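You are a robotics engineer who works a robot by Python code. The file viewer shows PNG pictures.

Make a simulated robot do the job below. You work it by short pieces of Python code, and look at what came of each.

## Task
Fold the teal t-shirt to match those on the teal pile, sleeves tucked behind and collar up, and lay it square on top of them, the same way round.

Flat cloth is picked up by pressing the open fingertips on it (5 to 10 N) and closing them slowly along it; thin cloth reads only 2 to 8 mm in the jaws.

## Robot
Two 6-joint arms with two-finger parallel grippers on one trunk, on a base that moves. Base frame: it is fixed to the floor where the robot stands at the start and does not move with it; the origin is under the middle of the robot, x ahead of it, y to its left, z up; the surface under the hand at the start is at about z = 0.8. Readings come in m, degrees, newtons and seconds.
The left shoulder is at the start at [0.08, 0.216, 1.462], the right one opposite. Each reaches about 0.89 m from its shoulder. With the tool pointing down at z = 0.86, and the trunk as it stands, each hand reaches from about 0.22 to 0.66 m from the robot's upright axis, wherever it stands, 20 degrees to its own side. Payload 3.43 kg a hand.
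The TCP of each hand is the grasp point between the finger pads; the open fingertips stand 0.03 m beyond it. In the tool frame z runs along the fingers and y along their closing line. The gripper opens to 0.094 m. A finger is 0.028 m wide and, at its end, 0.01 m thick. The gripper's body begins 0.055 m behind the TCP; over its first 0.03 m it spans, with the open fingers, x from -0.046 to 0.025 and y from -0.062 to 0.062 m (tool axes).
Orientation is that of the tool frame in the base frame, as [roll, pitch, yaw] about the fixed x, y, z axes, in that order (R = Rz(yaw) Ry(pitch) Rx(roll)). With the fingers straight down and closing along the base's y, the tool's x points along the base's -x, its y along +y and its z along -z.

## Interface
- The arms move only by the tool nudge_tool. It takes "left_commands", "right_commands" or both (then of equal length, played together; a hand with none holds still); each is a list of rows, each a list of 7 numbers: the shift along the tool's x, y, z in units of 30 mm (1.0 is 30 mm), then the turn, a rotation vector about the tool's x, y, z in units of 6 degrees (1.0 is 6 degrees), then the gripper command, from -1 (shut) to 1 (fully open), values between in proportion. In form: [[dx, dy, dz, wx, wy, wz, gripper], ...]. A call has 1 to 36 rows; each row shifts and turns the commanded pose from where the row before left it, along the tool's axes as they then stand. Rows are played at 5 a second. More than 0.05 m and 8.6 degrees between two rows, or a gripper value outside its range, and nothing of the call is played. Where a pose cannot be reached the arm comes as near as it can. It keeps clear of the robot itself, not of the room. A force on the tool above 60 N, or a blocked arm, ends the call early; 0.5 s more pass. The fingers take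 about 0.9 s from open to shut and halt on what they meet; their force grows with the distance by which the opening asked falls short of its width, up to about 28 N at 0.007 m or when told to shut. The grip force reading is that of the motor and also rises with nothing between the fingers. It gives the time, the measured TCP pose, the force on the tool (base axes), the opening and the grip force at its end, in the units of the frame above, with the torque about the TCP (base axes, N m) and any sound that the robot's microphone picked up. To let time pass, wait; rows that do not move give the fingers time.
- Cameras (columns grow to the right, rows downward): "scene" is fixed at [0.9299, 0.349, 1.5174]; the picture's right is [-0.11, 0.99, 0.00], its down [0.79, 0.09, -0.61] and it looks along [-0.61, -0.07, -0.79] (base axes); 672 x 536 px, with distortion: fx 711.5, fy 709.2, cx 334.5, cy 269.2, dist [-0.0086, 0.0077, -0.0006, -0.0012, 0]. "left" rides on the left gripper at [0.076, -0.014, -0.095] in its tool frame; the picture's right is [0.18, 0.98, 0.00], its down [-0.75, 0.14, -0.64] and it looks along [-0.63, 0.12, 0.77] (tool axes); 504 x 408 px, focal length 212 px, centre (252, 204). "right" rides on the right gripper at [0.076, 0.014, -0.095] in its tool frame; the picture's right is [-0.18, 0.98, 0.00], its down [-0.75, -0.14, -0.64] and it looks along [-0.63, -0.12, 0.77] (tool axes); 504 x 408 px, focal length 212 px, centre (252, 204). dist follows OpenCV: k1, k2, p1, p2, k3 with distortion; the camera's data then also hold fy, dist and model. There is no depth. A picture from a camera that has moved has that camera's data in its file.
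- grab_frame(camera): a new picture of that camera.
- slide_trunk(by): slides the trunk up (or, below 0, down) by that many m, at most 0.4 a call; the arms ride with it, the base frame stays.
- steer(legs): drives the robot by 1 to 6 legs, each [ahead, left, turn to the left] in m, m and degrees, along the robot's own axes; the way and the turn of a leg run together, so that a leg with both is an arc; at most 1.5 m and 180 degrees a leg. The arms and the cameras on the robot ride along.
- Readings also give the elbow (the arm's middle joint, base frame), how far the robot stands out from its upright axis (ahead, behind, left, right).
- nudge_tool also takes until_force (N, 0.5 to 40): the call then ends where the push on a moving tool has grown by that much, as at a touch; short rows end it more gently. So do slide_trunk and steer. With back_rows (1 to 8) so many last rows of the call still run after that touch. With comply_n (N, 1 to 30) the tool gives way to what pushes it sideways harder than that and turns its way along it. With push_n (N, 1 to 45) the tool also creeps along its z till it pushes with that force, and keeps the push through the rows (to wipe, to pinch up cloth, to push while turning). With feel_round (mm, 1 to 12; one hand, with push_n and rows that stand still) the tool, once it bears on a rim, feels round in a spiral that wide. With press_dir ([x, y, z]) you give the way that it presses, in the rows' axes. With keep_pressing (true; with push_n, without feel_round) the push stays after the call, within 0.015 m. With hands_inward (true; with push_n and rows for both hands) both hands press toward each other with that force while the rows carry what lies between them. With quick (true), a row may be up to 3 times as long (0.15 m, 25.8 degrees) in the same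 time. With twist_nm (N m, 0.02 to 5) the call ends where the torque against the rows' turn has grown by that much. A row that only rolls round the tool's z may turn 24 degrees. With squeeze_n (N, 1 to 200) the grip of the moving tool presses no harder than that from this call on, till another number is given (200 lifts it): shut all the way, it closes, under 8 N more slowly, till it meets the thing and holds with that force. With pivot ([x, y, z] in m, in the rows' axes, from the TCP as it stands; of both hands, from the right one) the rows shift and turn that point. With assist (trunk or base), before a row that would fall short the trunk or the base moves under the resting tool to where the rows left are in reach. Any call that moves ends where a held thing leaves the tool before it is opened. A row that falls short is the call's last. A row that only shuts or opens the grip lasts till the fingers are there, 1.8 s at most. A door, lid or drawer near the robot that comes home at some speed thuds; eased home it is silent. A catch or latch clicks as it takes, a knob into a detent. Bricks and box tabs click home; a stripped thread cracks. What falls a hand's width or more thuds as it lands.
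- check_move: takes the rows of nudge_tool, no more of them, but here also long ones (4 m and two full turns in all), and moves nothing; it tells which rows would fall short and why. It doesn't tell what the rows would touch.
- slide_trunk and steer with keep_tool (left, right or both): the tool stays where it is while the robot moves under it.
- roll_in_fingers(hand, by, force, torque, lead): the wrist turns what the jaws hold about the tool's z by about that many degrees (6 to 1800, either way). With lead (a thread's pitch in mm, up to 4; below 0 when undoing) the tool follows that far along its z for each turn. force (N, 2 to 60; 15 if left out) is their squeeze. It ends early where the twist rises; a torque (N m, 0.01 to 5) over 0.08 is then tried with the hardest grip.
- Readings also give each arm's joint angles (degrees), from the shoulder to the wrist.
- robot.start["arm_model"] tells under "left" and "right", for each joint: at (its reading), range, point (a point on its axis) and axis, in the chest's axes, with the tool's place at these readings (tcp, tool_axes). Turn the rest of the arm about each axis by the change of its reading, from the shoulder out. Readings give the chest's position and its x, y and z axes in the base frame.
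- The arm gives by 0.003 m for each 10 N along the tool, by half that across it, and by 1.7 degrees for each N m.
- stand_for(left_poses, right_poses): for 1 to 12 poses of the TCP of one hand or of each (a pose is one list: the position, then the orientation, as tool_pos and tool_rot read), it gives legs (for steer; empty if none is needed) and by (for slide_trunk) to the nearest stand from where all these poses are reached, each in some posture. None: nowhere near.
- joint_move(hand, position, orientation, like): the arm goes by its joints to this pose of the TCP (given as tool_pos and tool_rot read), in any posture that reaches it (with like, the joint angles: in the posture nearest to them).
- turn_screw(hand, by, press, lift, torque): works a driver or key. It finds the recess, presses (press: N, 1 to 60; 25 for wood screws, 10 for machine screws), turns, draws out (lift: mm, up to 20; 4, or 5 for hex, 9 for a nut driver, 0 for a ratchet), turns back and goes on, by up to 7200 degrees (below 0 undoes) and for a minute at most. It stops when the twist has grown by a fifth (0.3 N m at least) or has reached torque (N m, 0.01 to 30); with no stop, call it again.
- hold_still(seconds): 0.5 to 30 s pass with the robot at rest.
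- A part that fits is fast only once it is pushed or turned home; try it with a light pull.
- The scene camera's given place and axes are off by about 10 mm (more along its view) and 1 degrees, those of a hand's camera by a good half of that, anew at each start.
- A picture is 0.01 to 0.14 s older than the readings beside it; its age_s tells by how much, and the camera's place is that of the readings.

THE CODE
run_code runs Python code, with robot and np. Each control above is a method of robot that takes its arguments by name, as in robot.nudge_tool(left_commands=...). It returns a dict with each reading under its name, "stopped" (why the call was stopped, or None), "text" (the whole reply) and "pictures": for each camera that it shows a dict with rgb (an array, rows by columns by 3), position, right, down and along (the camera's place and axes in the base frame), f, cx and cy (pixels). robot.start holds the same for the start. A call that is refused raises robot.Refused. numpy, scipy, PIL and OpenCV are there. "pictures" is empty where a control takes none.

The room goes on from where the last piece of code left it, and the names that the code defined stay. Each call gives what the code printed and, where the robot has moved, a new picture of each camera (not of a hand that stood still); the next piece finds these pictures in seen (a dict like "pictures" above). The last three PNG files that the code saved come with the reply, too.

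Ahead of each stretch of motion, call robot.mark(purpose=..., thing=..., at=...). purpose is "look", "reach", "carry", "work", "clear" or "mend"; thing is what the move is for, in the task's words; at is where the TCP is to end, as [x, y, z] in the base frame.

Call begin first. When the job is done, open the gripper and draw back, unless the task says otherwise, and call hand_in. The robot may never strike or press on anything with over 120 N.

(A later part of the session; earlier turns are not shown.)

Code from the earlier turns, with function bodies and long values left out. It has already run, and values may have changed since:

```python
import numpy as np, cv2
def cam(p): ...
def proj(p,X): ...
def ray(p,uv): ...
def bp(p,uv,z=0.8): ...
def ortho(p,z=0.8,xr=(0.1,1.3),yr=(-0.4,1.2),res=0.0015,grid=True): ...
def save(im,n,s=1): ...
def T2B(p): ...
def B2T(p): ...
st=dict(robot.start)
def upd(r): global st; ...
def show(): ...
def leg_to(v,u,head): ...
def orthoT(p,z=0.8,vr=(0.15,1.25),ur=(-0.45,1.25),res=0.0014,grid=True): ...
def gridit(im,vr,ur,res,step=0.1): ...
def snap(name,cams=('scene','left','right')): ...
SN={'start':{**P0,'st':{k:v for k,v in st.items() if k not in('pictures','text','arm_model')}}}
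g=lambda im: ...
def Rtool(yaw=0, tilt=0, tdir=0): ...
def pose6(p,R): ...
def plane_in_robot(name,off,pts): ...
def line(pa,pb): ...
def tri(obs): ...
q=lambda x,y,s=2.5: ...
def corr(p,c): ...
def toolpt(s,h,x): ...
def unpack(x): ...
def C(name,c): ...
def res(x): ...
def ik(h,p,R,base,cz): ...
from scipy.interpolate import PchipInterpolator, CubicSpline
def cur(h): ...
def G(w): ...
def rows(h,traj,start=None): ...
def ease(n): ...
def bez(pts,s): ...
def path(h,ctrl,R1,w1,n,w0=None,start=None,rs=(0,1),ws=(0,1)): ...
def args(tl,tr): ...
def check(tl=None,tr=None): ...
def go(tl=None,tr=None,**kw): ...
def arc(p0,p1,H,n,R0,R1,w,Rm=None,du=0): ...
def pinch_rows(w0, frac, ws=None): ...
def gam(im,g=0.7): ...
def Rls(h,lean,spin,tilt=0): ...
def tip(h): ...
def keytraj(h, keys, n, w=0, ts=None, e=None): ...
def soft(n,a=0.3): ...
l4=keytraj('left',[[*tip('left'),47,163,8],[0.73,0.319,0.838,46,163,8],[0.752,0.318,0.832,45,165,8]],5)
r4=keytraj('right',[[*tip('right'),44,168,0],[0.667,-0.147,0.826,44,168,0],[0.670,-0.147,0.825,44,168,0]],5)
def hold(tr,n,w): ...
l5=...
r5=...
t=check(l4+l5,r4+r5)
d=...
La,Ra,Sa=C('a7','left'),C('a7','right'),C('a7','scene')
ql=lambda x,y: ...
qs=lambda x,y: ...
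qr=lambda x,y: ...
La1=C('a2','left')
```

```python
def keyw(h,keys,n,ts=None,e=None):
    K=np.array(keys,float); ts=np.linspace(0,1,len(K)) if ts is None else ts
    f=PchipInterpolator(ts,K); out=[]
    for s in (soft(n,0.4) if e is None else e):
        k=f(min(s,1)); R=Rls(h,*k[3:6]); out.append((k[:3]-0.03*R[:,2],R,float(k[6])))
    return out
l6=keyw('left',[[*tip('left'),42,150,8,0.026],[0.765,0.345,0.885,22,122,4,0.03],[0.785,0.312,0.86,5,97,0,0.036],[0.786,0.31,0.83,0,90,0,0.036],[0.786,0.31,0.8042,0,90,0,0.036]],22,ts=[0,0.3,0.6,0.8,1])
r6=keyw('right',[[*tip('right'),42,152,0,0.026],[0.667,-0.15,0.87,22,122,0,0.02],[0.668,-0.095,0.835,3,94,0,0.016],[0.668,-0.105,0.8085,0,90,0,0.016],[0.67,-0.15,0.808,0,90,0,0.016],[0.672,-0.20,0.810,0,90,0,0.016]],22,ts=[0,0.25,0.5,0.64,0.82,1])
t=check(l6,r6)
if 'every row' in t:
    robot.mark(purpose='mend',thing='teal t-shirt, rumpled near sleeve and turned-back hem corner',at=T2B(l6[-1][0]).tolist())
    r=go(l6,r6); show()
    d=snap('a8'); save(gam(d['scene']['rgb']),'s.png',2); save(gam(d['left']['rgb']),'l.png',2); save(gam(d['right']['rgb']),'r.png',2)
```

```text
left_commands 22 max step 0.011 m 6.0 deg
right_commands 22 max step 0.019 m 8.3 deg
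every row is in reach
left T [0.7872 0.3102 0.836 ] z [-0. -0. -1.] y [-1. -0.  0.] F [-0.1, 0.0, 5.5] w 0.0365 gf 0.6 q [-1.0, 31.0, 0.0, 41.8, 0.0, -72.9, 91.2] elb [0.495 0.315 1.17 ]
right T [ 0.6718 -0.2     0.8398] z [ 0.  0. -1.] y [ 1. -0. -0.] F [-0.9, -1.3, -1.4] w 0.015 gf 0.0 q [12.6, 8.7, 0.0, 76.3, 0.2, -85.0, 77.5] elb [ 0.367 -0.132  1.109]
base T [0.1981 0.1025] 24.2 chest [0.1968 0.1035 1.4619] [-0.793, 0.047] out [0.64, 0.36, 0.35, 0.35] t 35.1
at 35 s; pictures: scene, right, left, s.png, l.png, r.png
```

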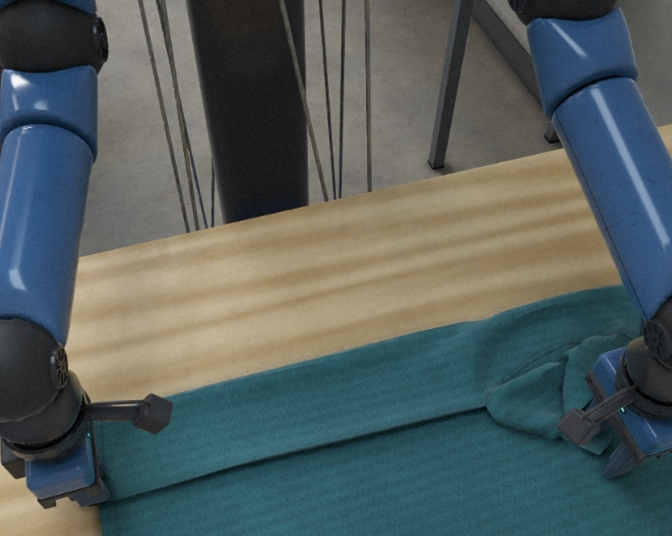

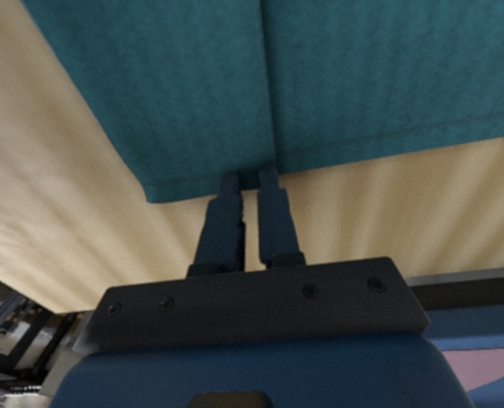

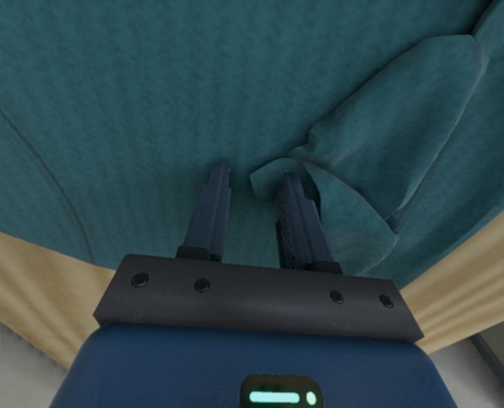

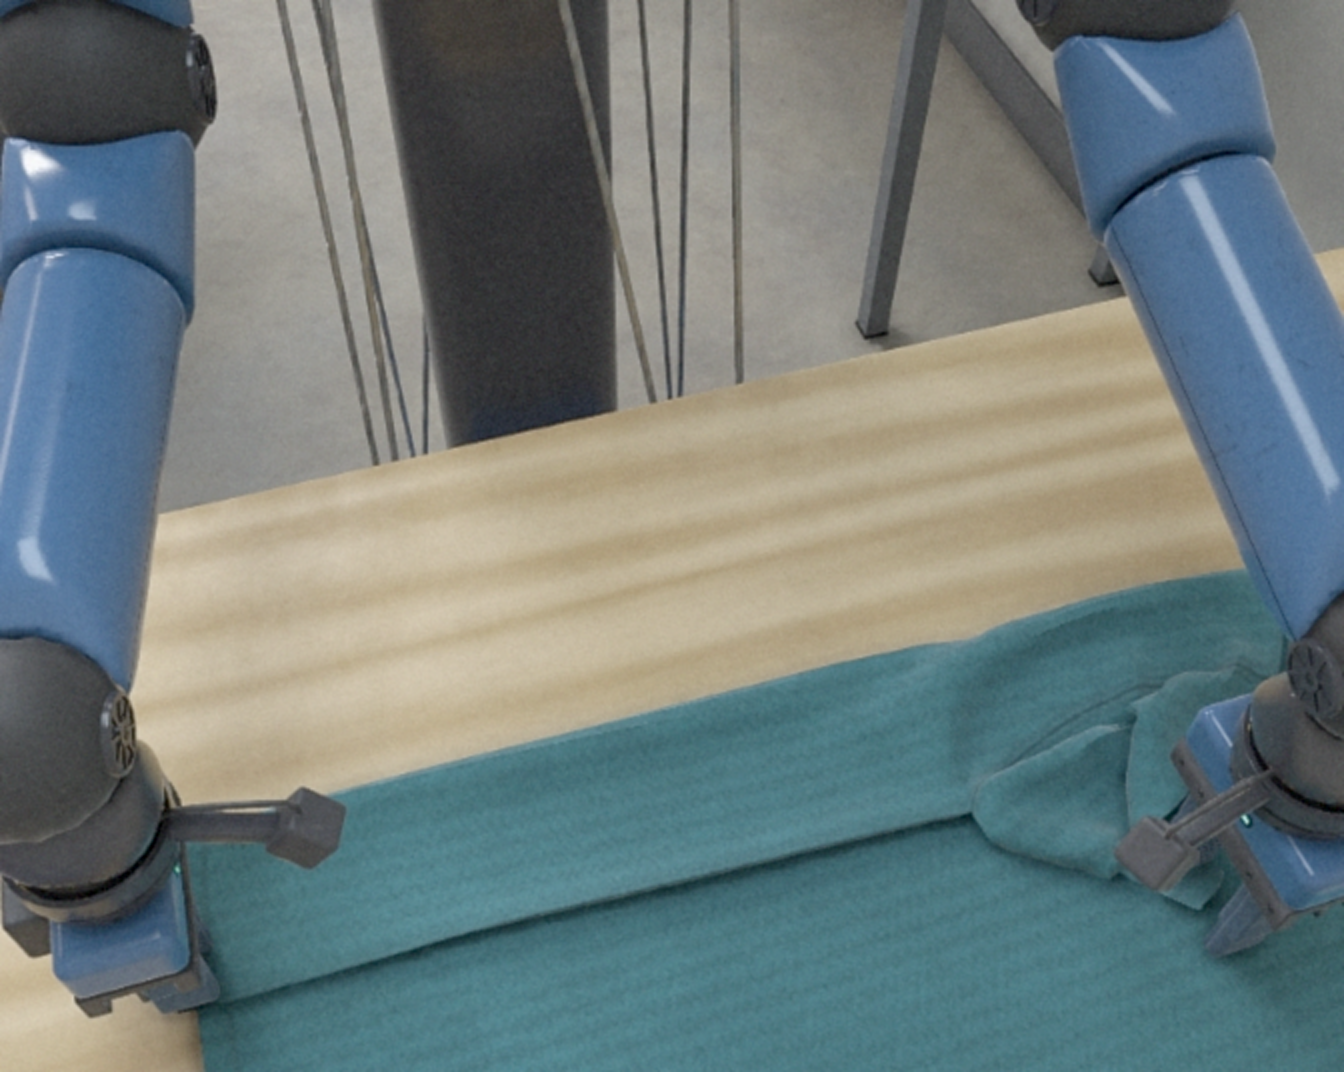

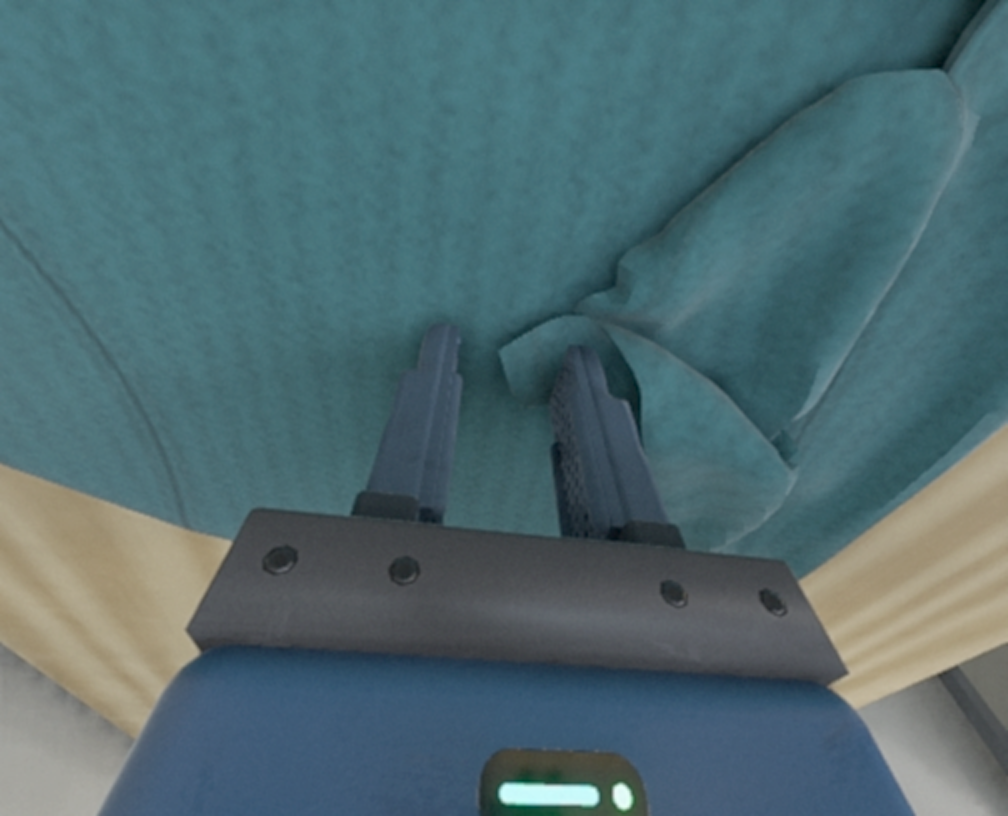

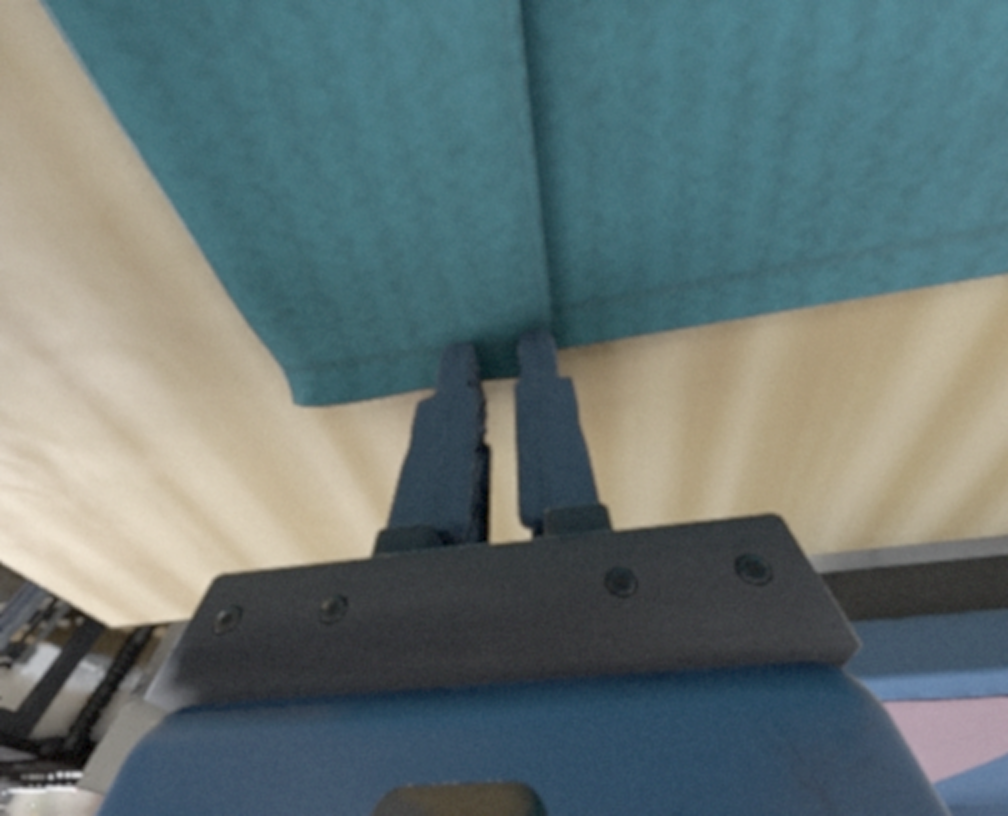

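```python
robot.mark(purpose='mend',thing='teal t-shirt, pinch the near sleeve tip',at=T2B([0.772,0.31,0.835]).tolist())
r=upd(robot.nudge_tool(left_commands=pinch_rows(0.0365,0.9))); show()
d=snap('a9'); save(gam(d['left']['rgb']),'l.png',2)
```

```text
left T [0.7735 0.3102 0.8362] z [ 0. -0. -1.] y [-1. -0. -0.] F [1.7, 1.0, 6.2] w 0.003 gf 5.0 q [-1.0, 27.0, 0.0, 48.7, 0.1, -75.6, 91.2] elb [0.475 0.316 1.156]
right T [ 0.6719 -0.1996  0.8397] z [ 0.  0. -1.] y [ 1. -0. -0.] F [-0.8, -1.3, -1.5] w 0.015 gf 0.1 q [12.5, 8.7, 0.0, 76.3, 0.1, -85.0, 77.5] elb [ 0.366 -0.132  1.109]
base T [0.1981 0.1025] 24.2 chest [0.1973 0.1036 1.4619] [-0.793, 0.047] out [0.62, 0.36, 0.35, 0.35] t 36.6
at 37 s; pictures: scene, left, l.png
```

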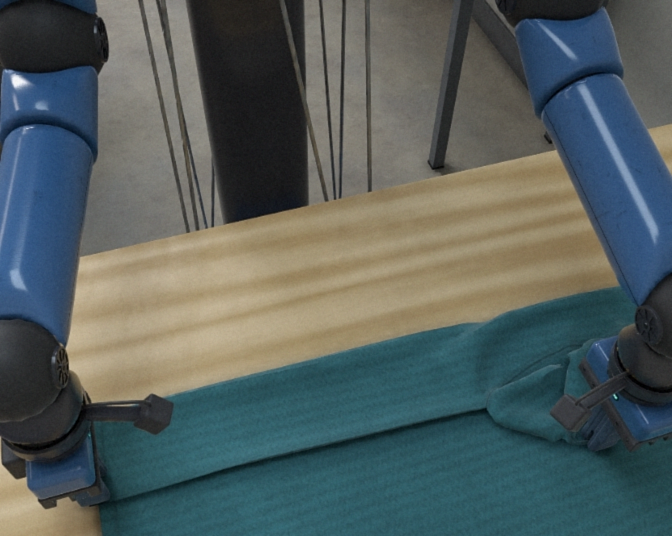

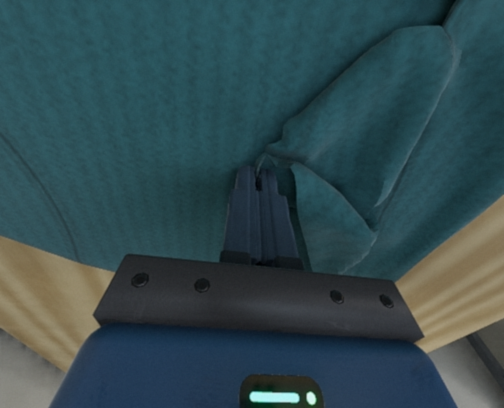

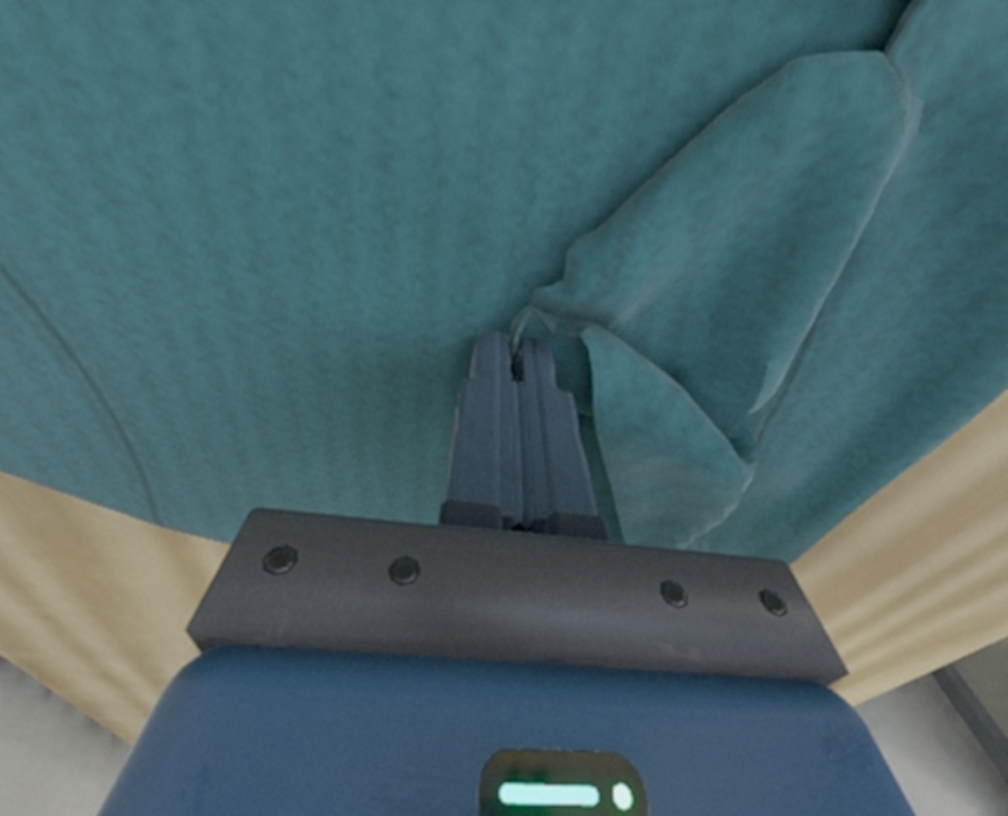

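```python
l7=keyw('left',[[*tip('left'),0,90,0,0],[0.782,0.312,0.83,0,90,2,0],[0.81,0.32,0.838,0,90,7,0],[0.83,0.326,0.822,0,90,11,0]],9)
r7=keyw('right',[[*tip('right'),0,90,0,0.015],[0.662,-0.195,0.832,0,90,0,0.015],[0.63,-0.15,0.84,0,90,0,0.015],[0.619,-0.125,0.83,0,90,0,0.015]],9)
t=check(l7,r7)
if 'every row' in t:
    robot.mark(purpose='mend',thing='teal t-shirt, draw the near sleeve flat',at=T2B(l7[-1][0]).tolist())
    r=go(l7,r7); show()
    d=snap('a10'); save(gam(d['scene']['rgb']),'s.png',2); save(gam(d['left']['rgb']),'l.png',2)
```

```text
left_commands 9 max step 0.013 m 2.2 deg
right_commands 9 max step 0.027 m 0.1 deg
every row is in reach
left T [0.8225 0.3253 0.8489] z [ 0.19  0.   -0.98] y [-0.98  0.   -0.19] F [0.2, -0.7, 0.2] w 0.0027 gf 3.9 q [0.7, 28.7, 0.0, 47.6, 0.1, -65.5, 89.1] elb [0.484 0.322 1.162]
right T [ 0.6188 -0.1248  0.8601] z [ 0.  0. -1.] y [ 1. -0. -0.] F [-0.5, -0.7, -0.2] w 0.015 gf 0.2 q [2.2, -2.1, 0.0, 92.8, 0.1, -90.7, 87.9] elb [ 0.301 -0.113  1.098]
base T [0.1981 0.1025] 24.2 chest [0.1978 0.1039 1.4618] [-0.793, 0.047] out [0.66, 0.36, 0.35, 0.34] t 38.8
at 39 s; pictures: scene, right, left, s.png, l.png
```

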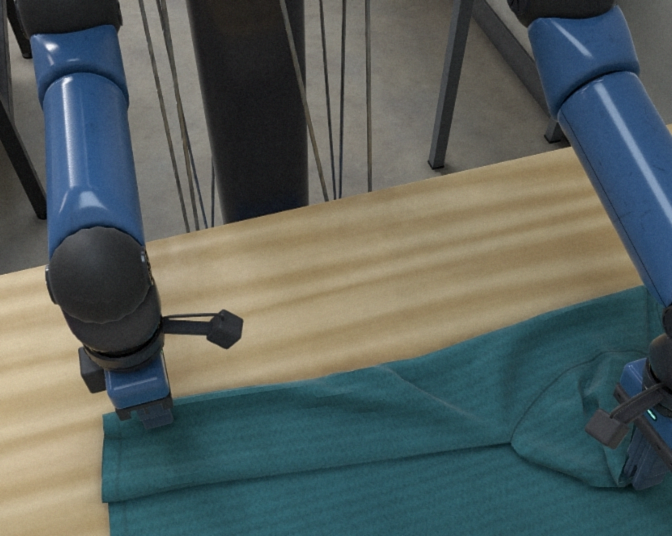

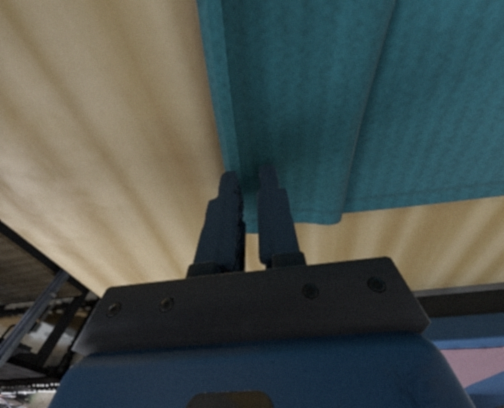

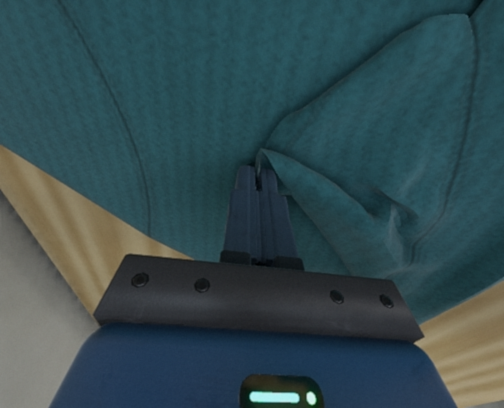

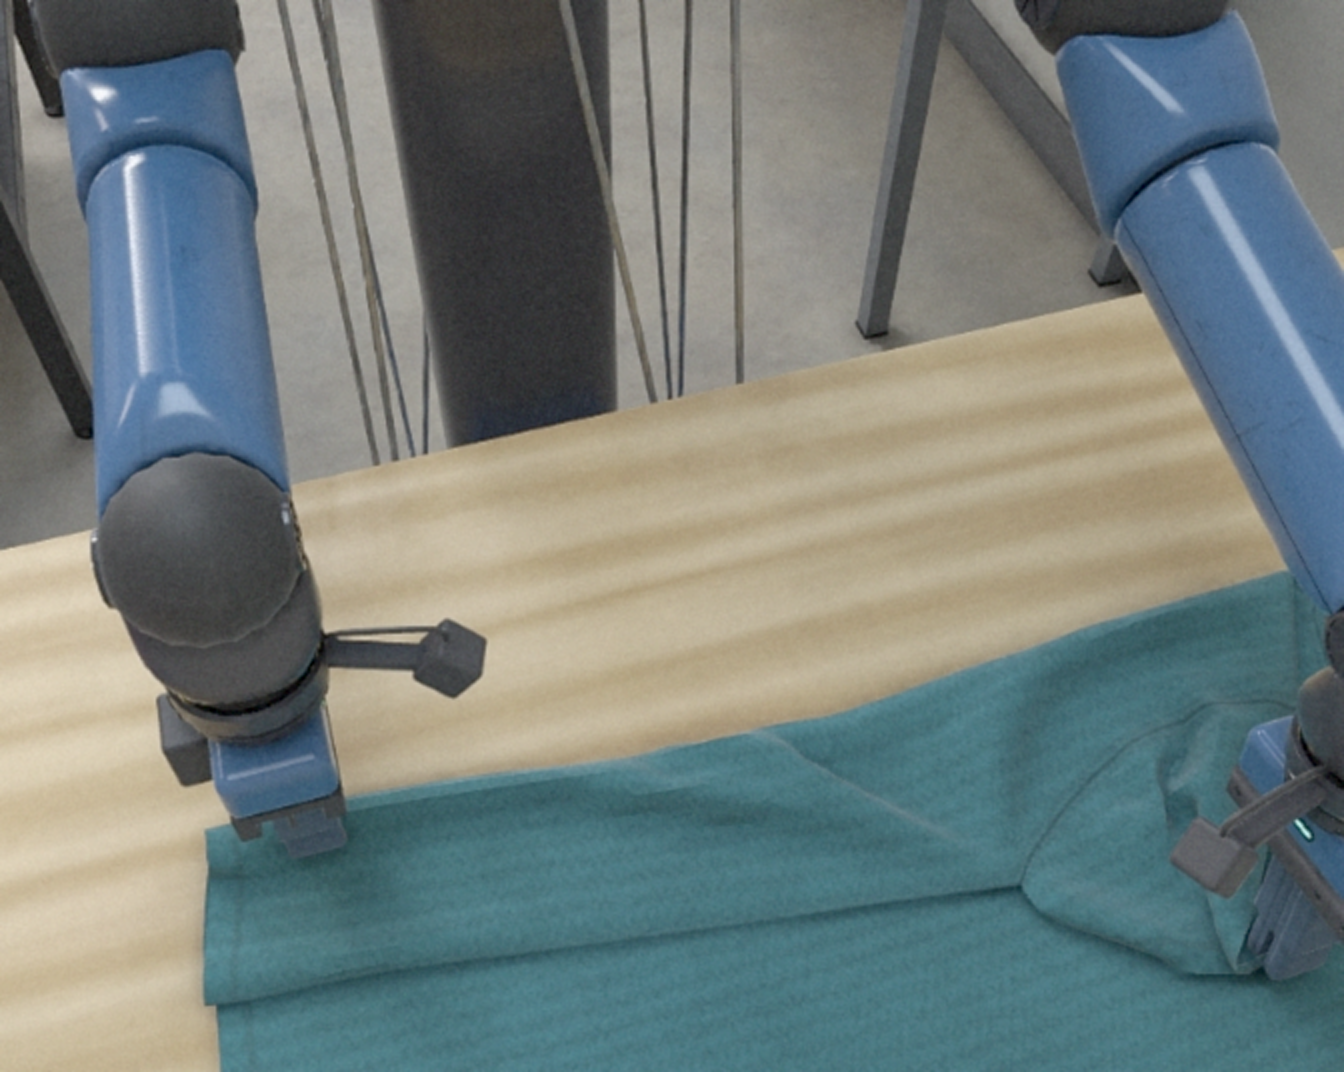

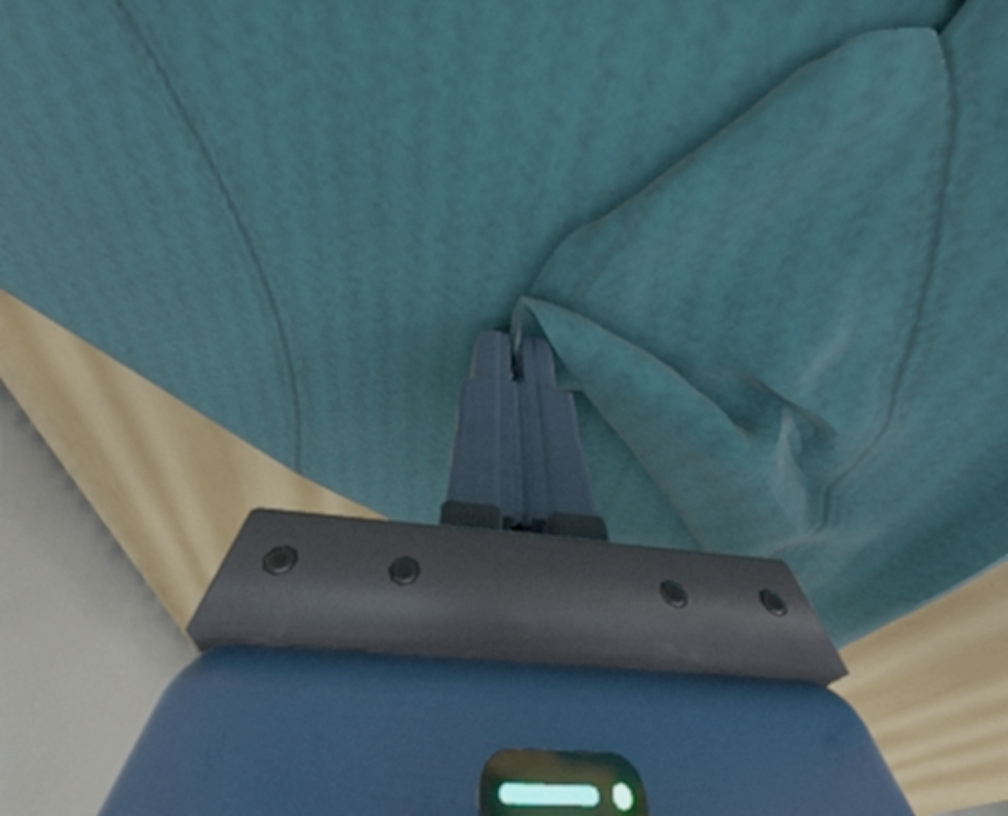

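```python
kw=dict(z=0.806,vr=(0.5,1.15),ur=(-0.3,0.6),res=0.0008)
save(gam(orthoT(C('a10','scene'),**kw)),'os.png'); save(gam(orthoT(C('a10','left'),**kw)),'ol.png'); save(gam(d['right']['rgb']),'r.png',2)
```

```text
at 39 s; pictures: os.png, ol.png, r.png
```

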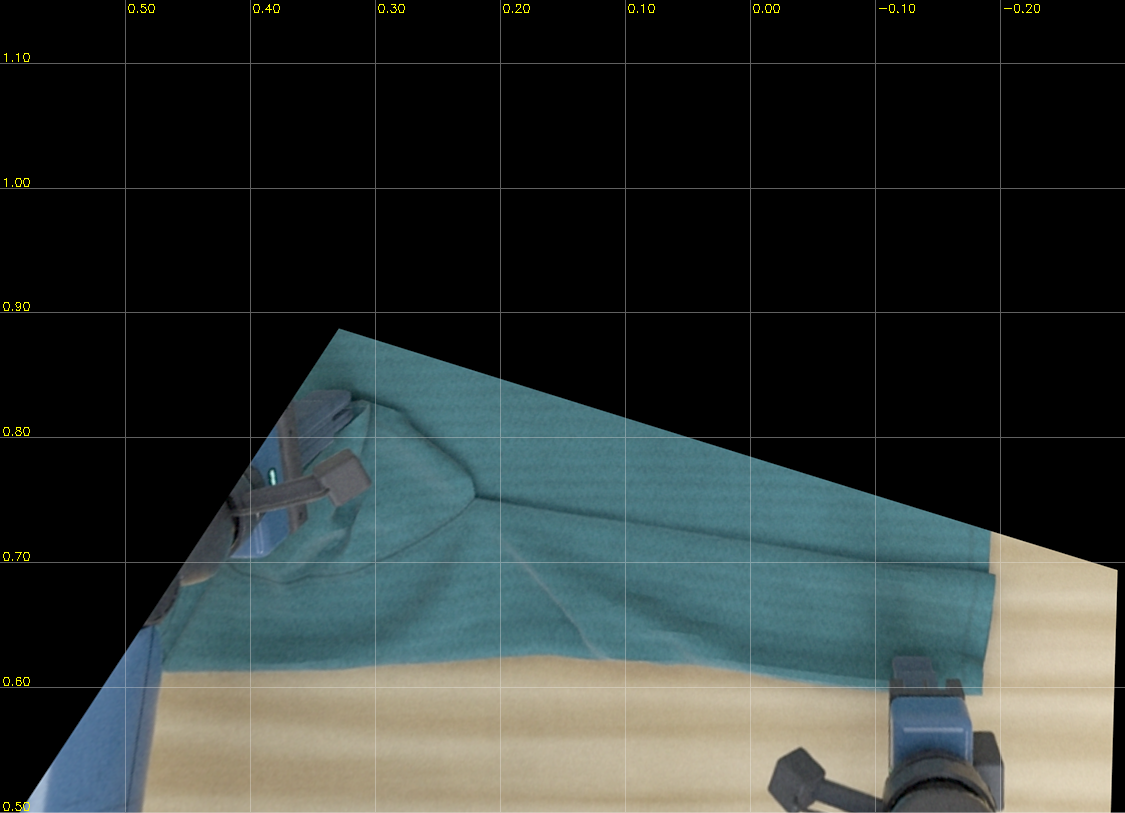

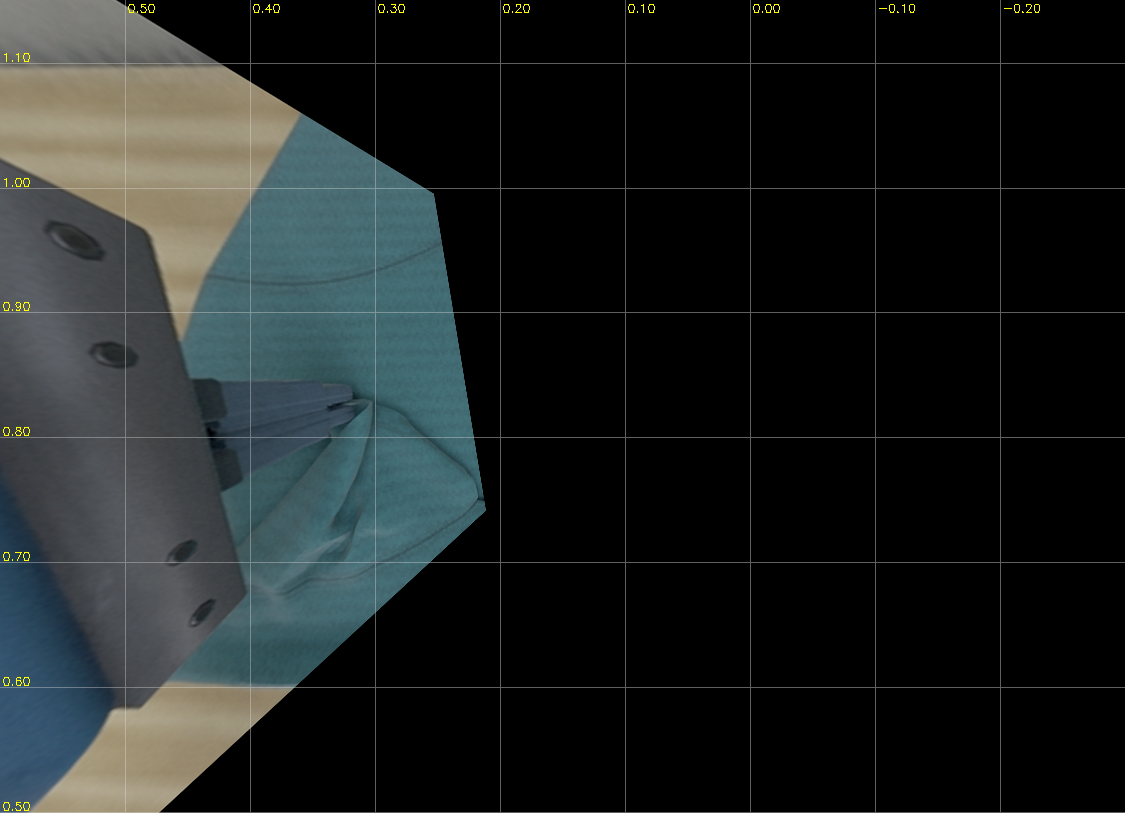

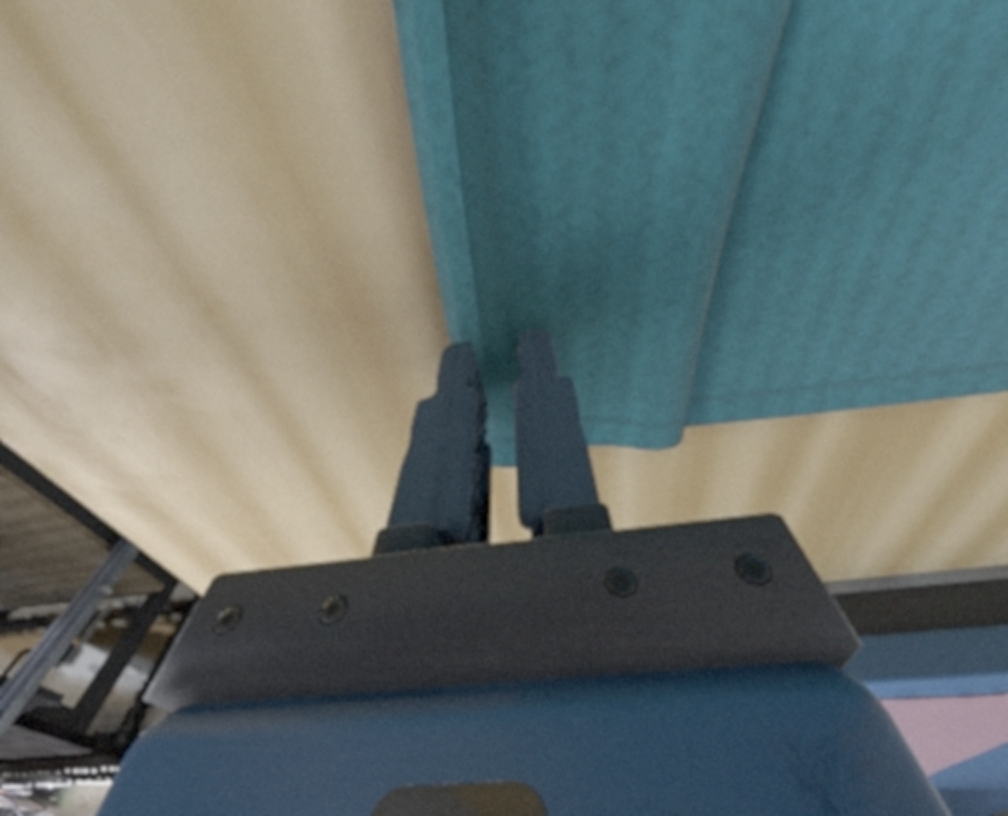

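```python
Ra,Sa=C('a10','right'),C('a10','scene')
Xc,e=tri([(Ra,q(682,444,2)),(Sa,q(205,1004,2))]); print('flap corner',Xc,e)
print(B2T(bp(Ra,[q(686,420,2),q(697,330,2),q(715,250,2)],0.809)), B2T(bp(Sa,[q(260,998,2),q(330,984,2)],0.809)))
```

```text
flap corner [ 0.6913 -0.1952  0.8101] [0.0005, 0.0005]
[[ 0.6921 -0.1816  0.809 ]
 [ 0.6925 -0.1349  0.809 ]
 [ 0.6955 -0.1044  0.809 ]] [[ 0.6963 -0.1687  0.809 ]
 [ 0.6994 -0.1345  0.809 ]]
at 39 s; pictures: none, as the robot has not moved
```

```python
r8=keyw('right',[[*tip('right'),0,90,0,0.015],[0.665,-0.15,0.838,0,90,-1,0.026],[0.688,-0.165,0.825,0,90,-3,0.03],[0.688,-0.165,0.8036,0,90,-3,0.03]],9,ts=[0,0.35,0.65,1])
robot.mark(purpose='mend',thing='teal t-shirt, take the near flap by its edge to lay it wider',at=T2B(r8[-1][0]).tolist())
r=go(None,r8); show()
d=snap('a11'); save(gam(d['right']['rgb']),'r0.png',2)
if 2<st['right_contact_force'][2]<14:
    r=upd(robot.nudge_tool(right_commands=pinch_rows(0.03,-0.95))); show()
    d=snap('a12'); save(gam(d['right']['rgb']),'r.png',2)
```

```text
left T [0.8221 0.3252 0.849 ] z [ 0.19  0.   -0.98] y [-0.98  0.   -0.19] F [0.1, -0.4, -0.1] w 0.0027 gf 4.7 q [0.7, 28.7, 0.0, 47.6, 0.1, -65.5, 89.1] elb [0.484 0.322 1.162]
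right T [ 0.6901 -0.1654  0.8343] z [-0.05 -0.   -1.  ] y [ 1.    0.   -0.05] F [-1.0, -0.8, 2.8] w 0.0297 gf 0.0 q [7.1, 12.8, 0.0, 69.7, -0.5, -85.6, 82.6] elb [ 0.394 -0.126  1.117]
base T [0.1981 0.1025] 24.2 chest [0.1975 0.104  1.4619] [-0.793, 0.047] out [0.66, 0.36, 0.35, 0.34] t 41.5
left T [0.8218 0.3252 0.8491] z [ 0.19  0.   -0.98] y [-0.98  0.   -0.19] F [0.0, -0.3, -0.1] w 0.0027 gf 4.2 q [0.7, 28.7, 0.0, 47.7, 0.1, -65.5, 89.1] elb [0.484 0.322 1.162]
right T [ 0.6776 -0.1649  0.8348] z [-0.05 -0.   -1.  ] y [ 1.    0.   -0.05] F [1.0, 0.1, 2.8] w 0.0027 gf 7.5 q [7.2, 10.5, 0.0, 73.0, -0.5, -86.2, 82.5] elb [ 0.379 -0.125  1.112]
base T [0.1981 0.1025] 24.2 chest [0.1972 0.1039 1.4619] [-0.793, 0.047] out [0.66, 0.36, 0.35, 0.34] t 42.8
at 43 s; pictures: scene, right, r0.png, r.png
```

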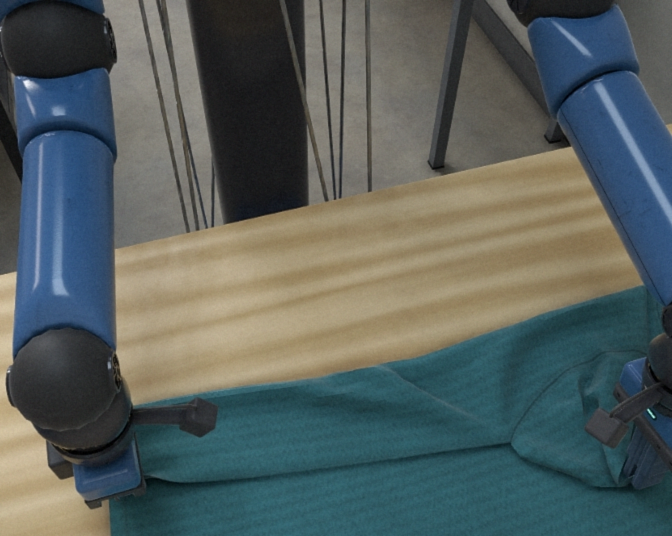

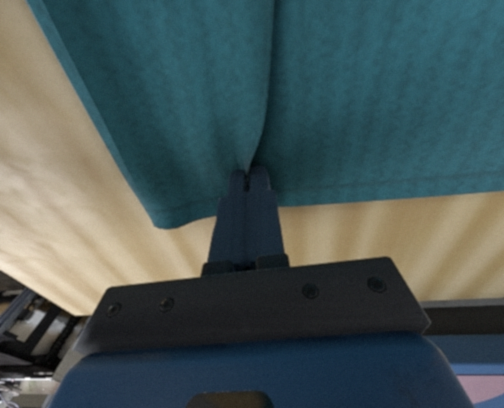

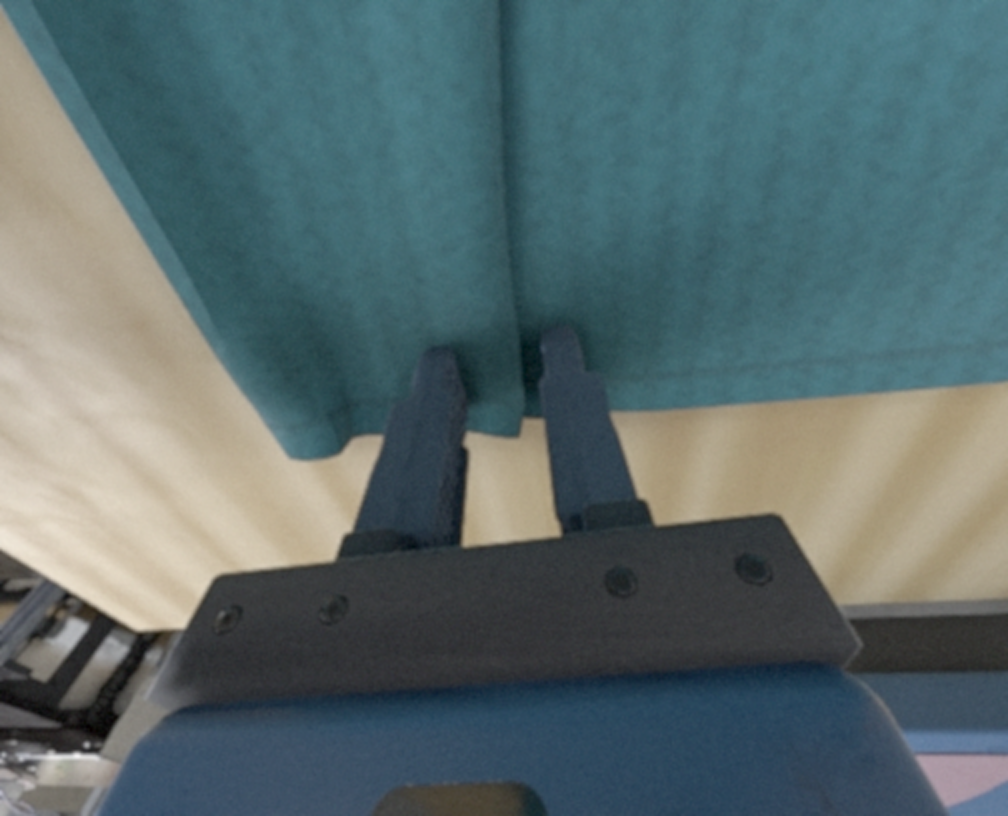

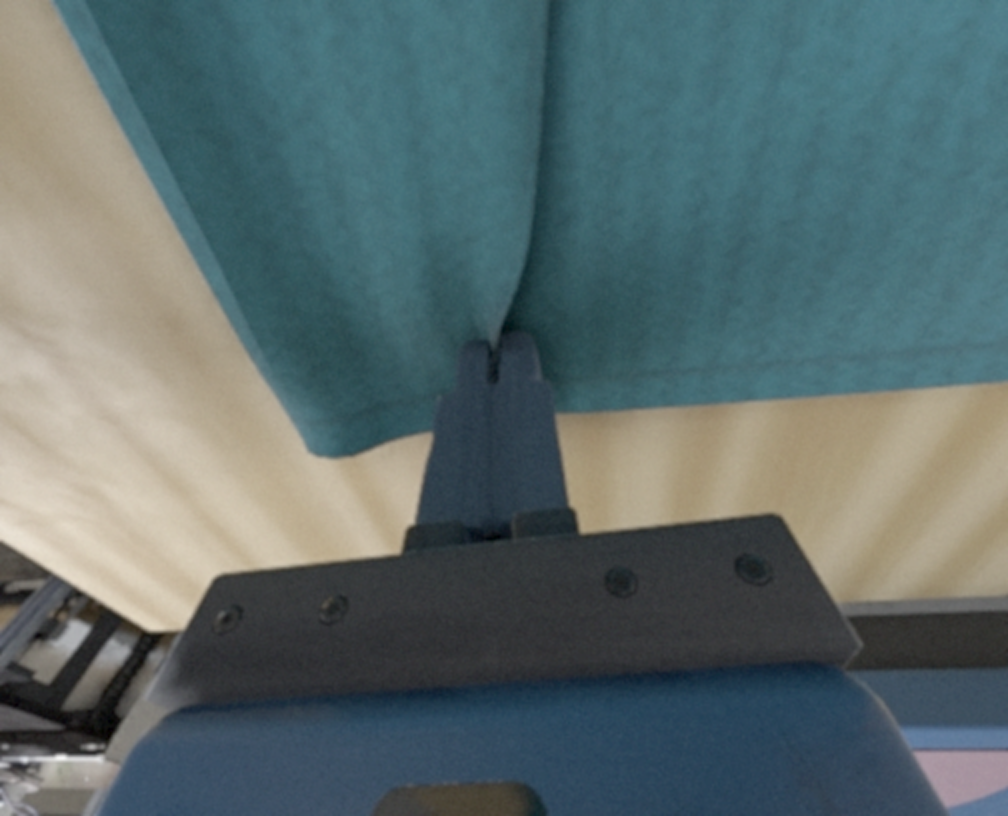

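```python
def arck(c,r0,r1,a0,a1,u0,u1,t0,t1,m=7,spin=90,w=0,zc=0.803):
    out=[]
    for s in np.linspace(0,1,m):
        a=np.radians(a0+(a1-a0)*s); r=r0+(r1-r0)*s
        out.append([c+r*np.cos(a),u0+(u1-u0)*s,zc+r*np.sin(a),0,spin,t0+(t1-t0)*s,w])
    return out
kl=arck(0.612,0.217,0.226,5,133,0.325,0.322,11,20); kl[0][:3]=tip('left')
kr=arck(0.598,0.080,0.088,2,133,-0.165,-0.168,-3,20); kr[0][:3]=tip('right')
for k,dr in zip(kr,(0,0.006,0.008,0.008,0.006,0.003,0)): k[2]+=dr
l9=keyw('left',kl,22); r9=keyw('right',kr,22)
print(np.array(kl).round(3),np.array(kr).round(3))
t=check(l9,r9)
if 'every row' in t:
    robot.mark(purpose='mend',thing='teal t-shirt, lift the near flap back to lay it wider',at=T2B(l9[-1][0]).tolist())
    r=go(l9,r9); show()
    d=snap('a13'); save(gam(d['scene']['rgb']),'s.png',2); save(gam(d['left']['rgb']),'l.png',2); save(gam(d['right']['rgb']),'r.png',2)
```

```text
[[ 0.827  0.325  0.82   0.    90.    11.     0.   ]
 [ 0.808  0.324  0.9    0.    90.    12.5    0.   ]
 [ 0.76   0.324  0.966  0.    90.    14.     0.   ]
 [ 0.691  0.324  1.01   0.    90.    15.5    0.   ]
 [ 0.611  0.323  1.026  0.    90.    17.     0.   ]
 [ 0.529  0.322  1.012  0.    90.    18.5    0.   ]
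 [ 0.458  0.322  0.968  0.    90.    20.     0.   ]] [[ 0.676 -0.165  0.805  0.    90.    -3.     0.   ]
 [ 0.672 -0.166  0.842  0.    90.     0.833  0.   ]
 [ 0.656 -0.166  0.87   0.    90.     4.667  0.   ]
 [ 0.63  -0.166  0.889  0.    90.     8.5    0.   ]
 [ 0.599 -0.167  0.894  0.    90.    12.333  0.   ]
 [ 0.567 -0.168  0.887  0.    90.    16.167  0.   ]
 [ 0.538 -0.168  0.867  0.    90.    20.     0.   ]]
left_commands 22 max step 0.028 m 0.5 deg
right_commands 22 max step 0.011 m 1.3 deg
every row is in reach
left T [0.4482 0.3227 0.9967] z [ 0.34  0.   -0.94] y [-0.94 -0.   -0.34] F [1.2, 0.5, 0.1] w 0.0027 gf 4.5 q [2.0, -42.6, 0.0, 142.7, 0.7, -80.3, 88.1] elb [0.06  0.313 1.17 ]
right T [ 0.5279 -0.1682  0.8951] z [ 0.33  0.   -0.94] y [0.94 0.   0.33] F [-0.1, 0.6, 1.1] w 0.0025 gf 6.9 q [17.2, -26.2, 0.0, 117.1, 6.1, -72.3, 71.6] elb [ 0.156 -0.075  1.121]
base T [0.1981 0.1025] 24.2 chest [0.1972 0.1038 1.4618] [-0.793, 0.047] out [0.36, 0.36, 0.35, 0.34] t 47.7
at 48 s; pictures: scene, right, left, s.png, l.png, r.png
```

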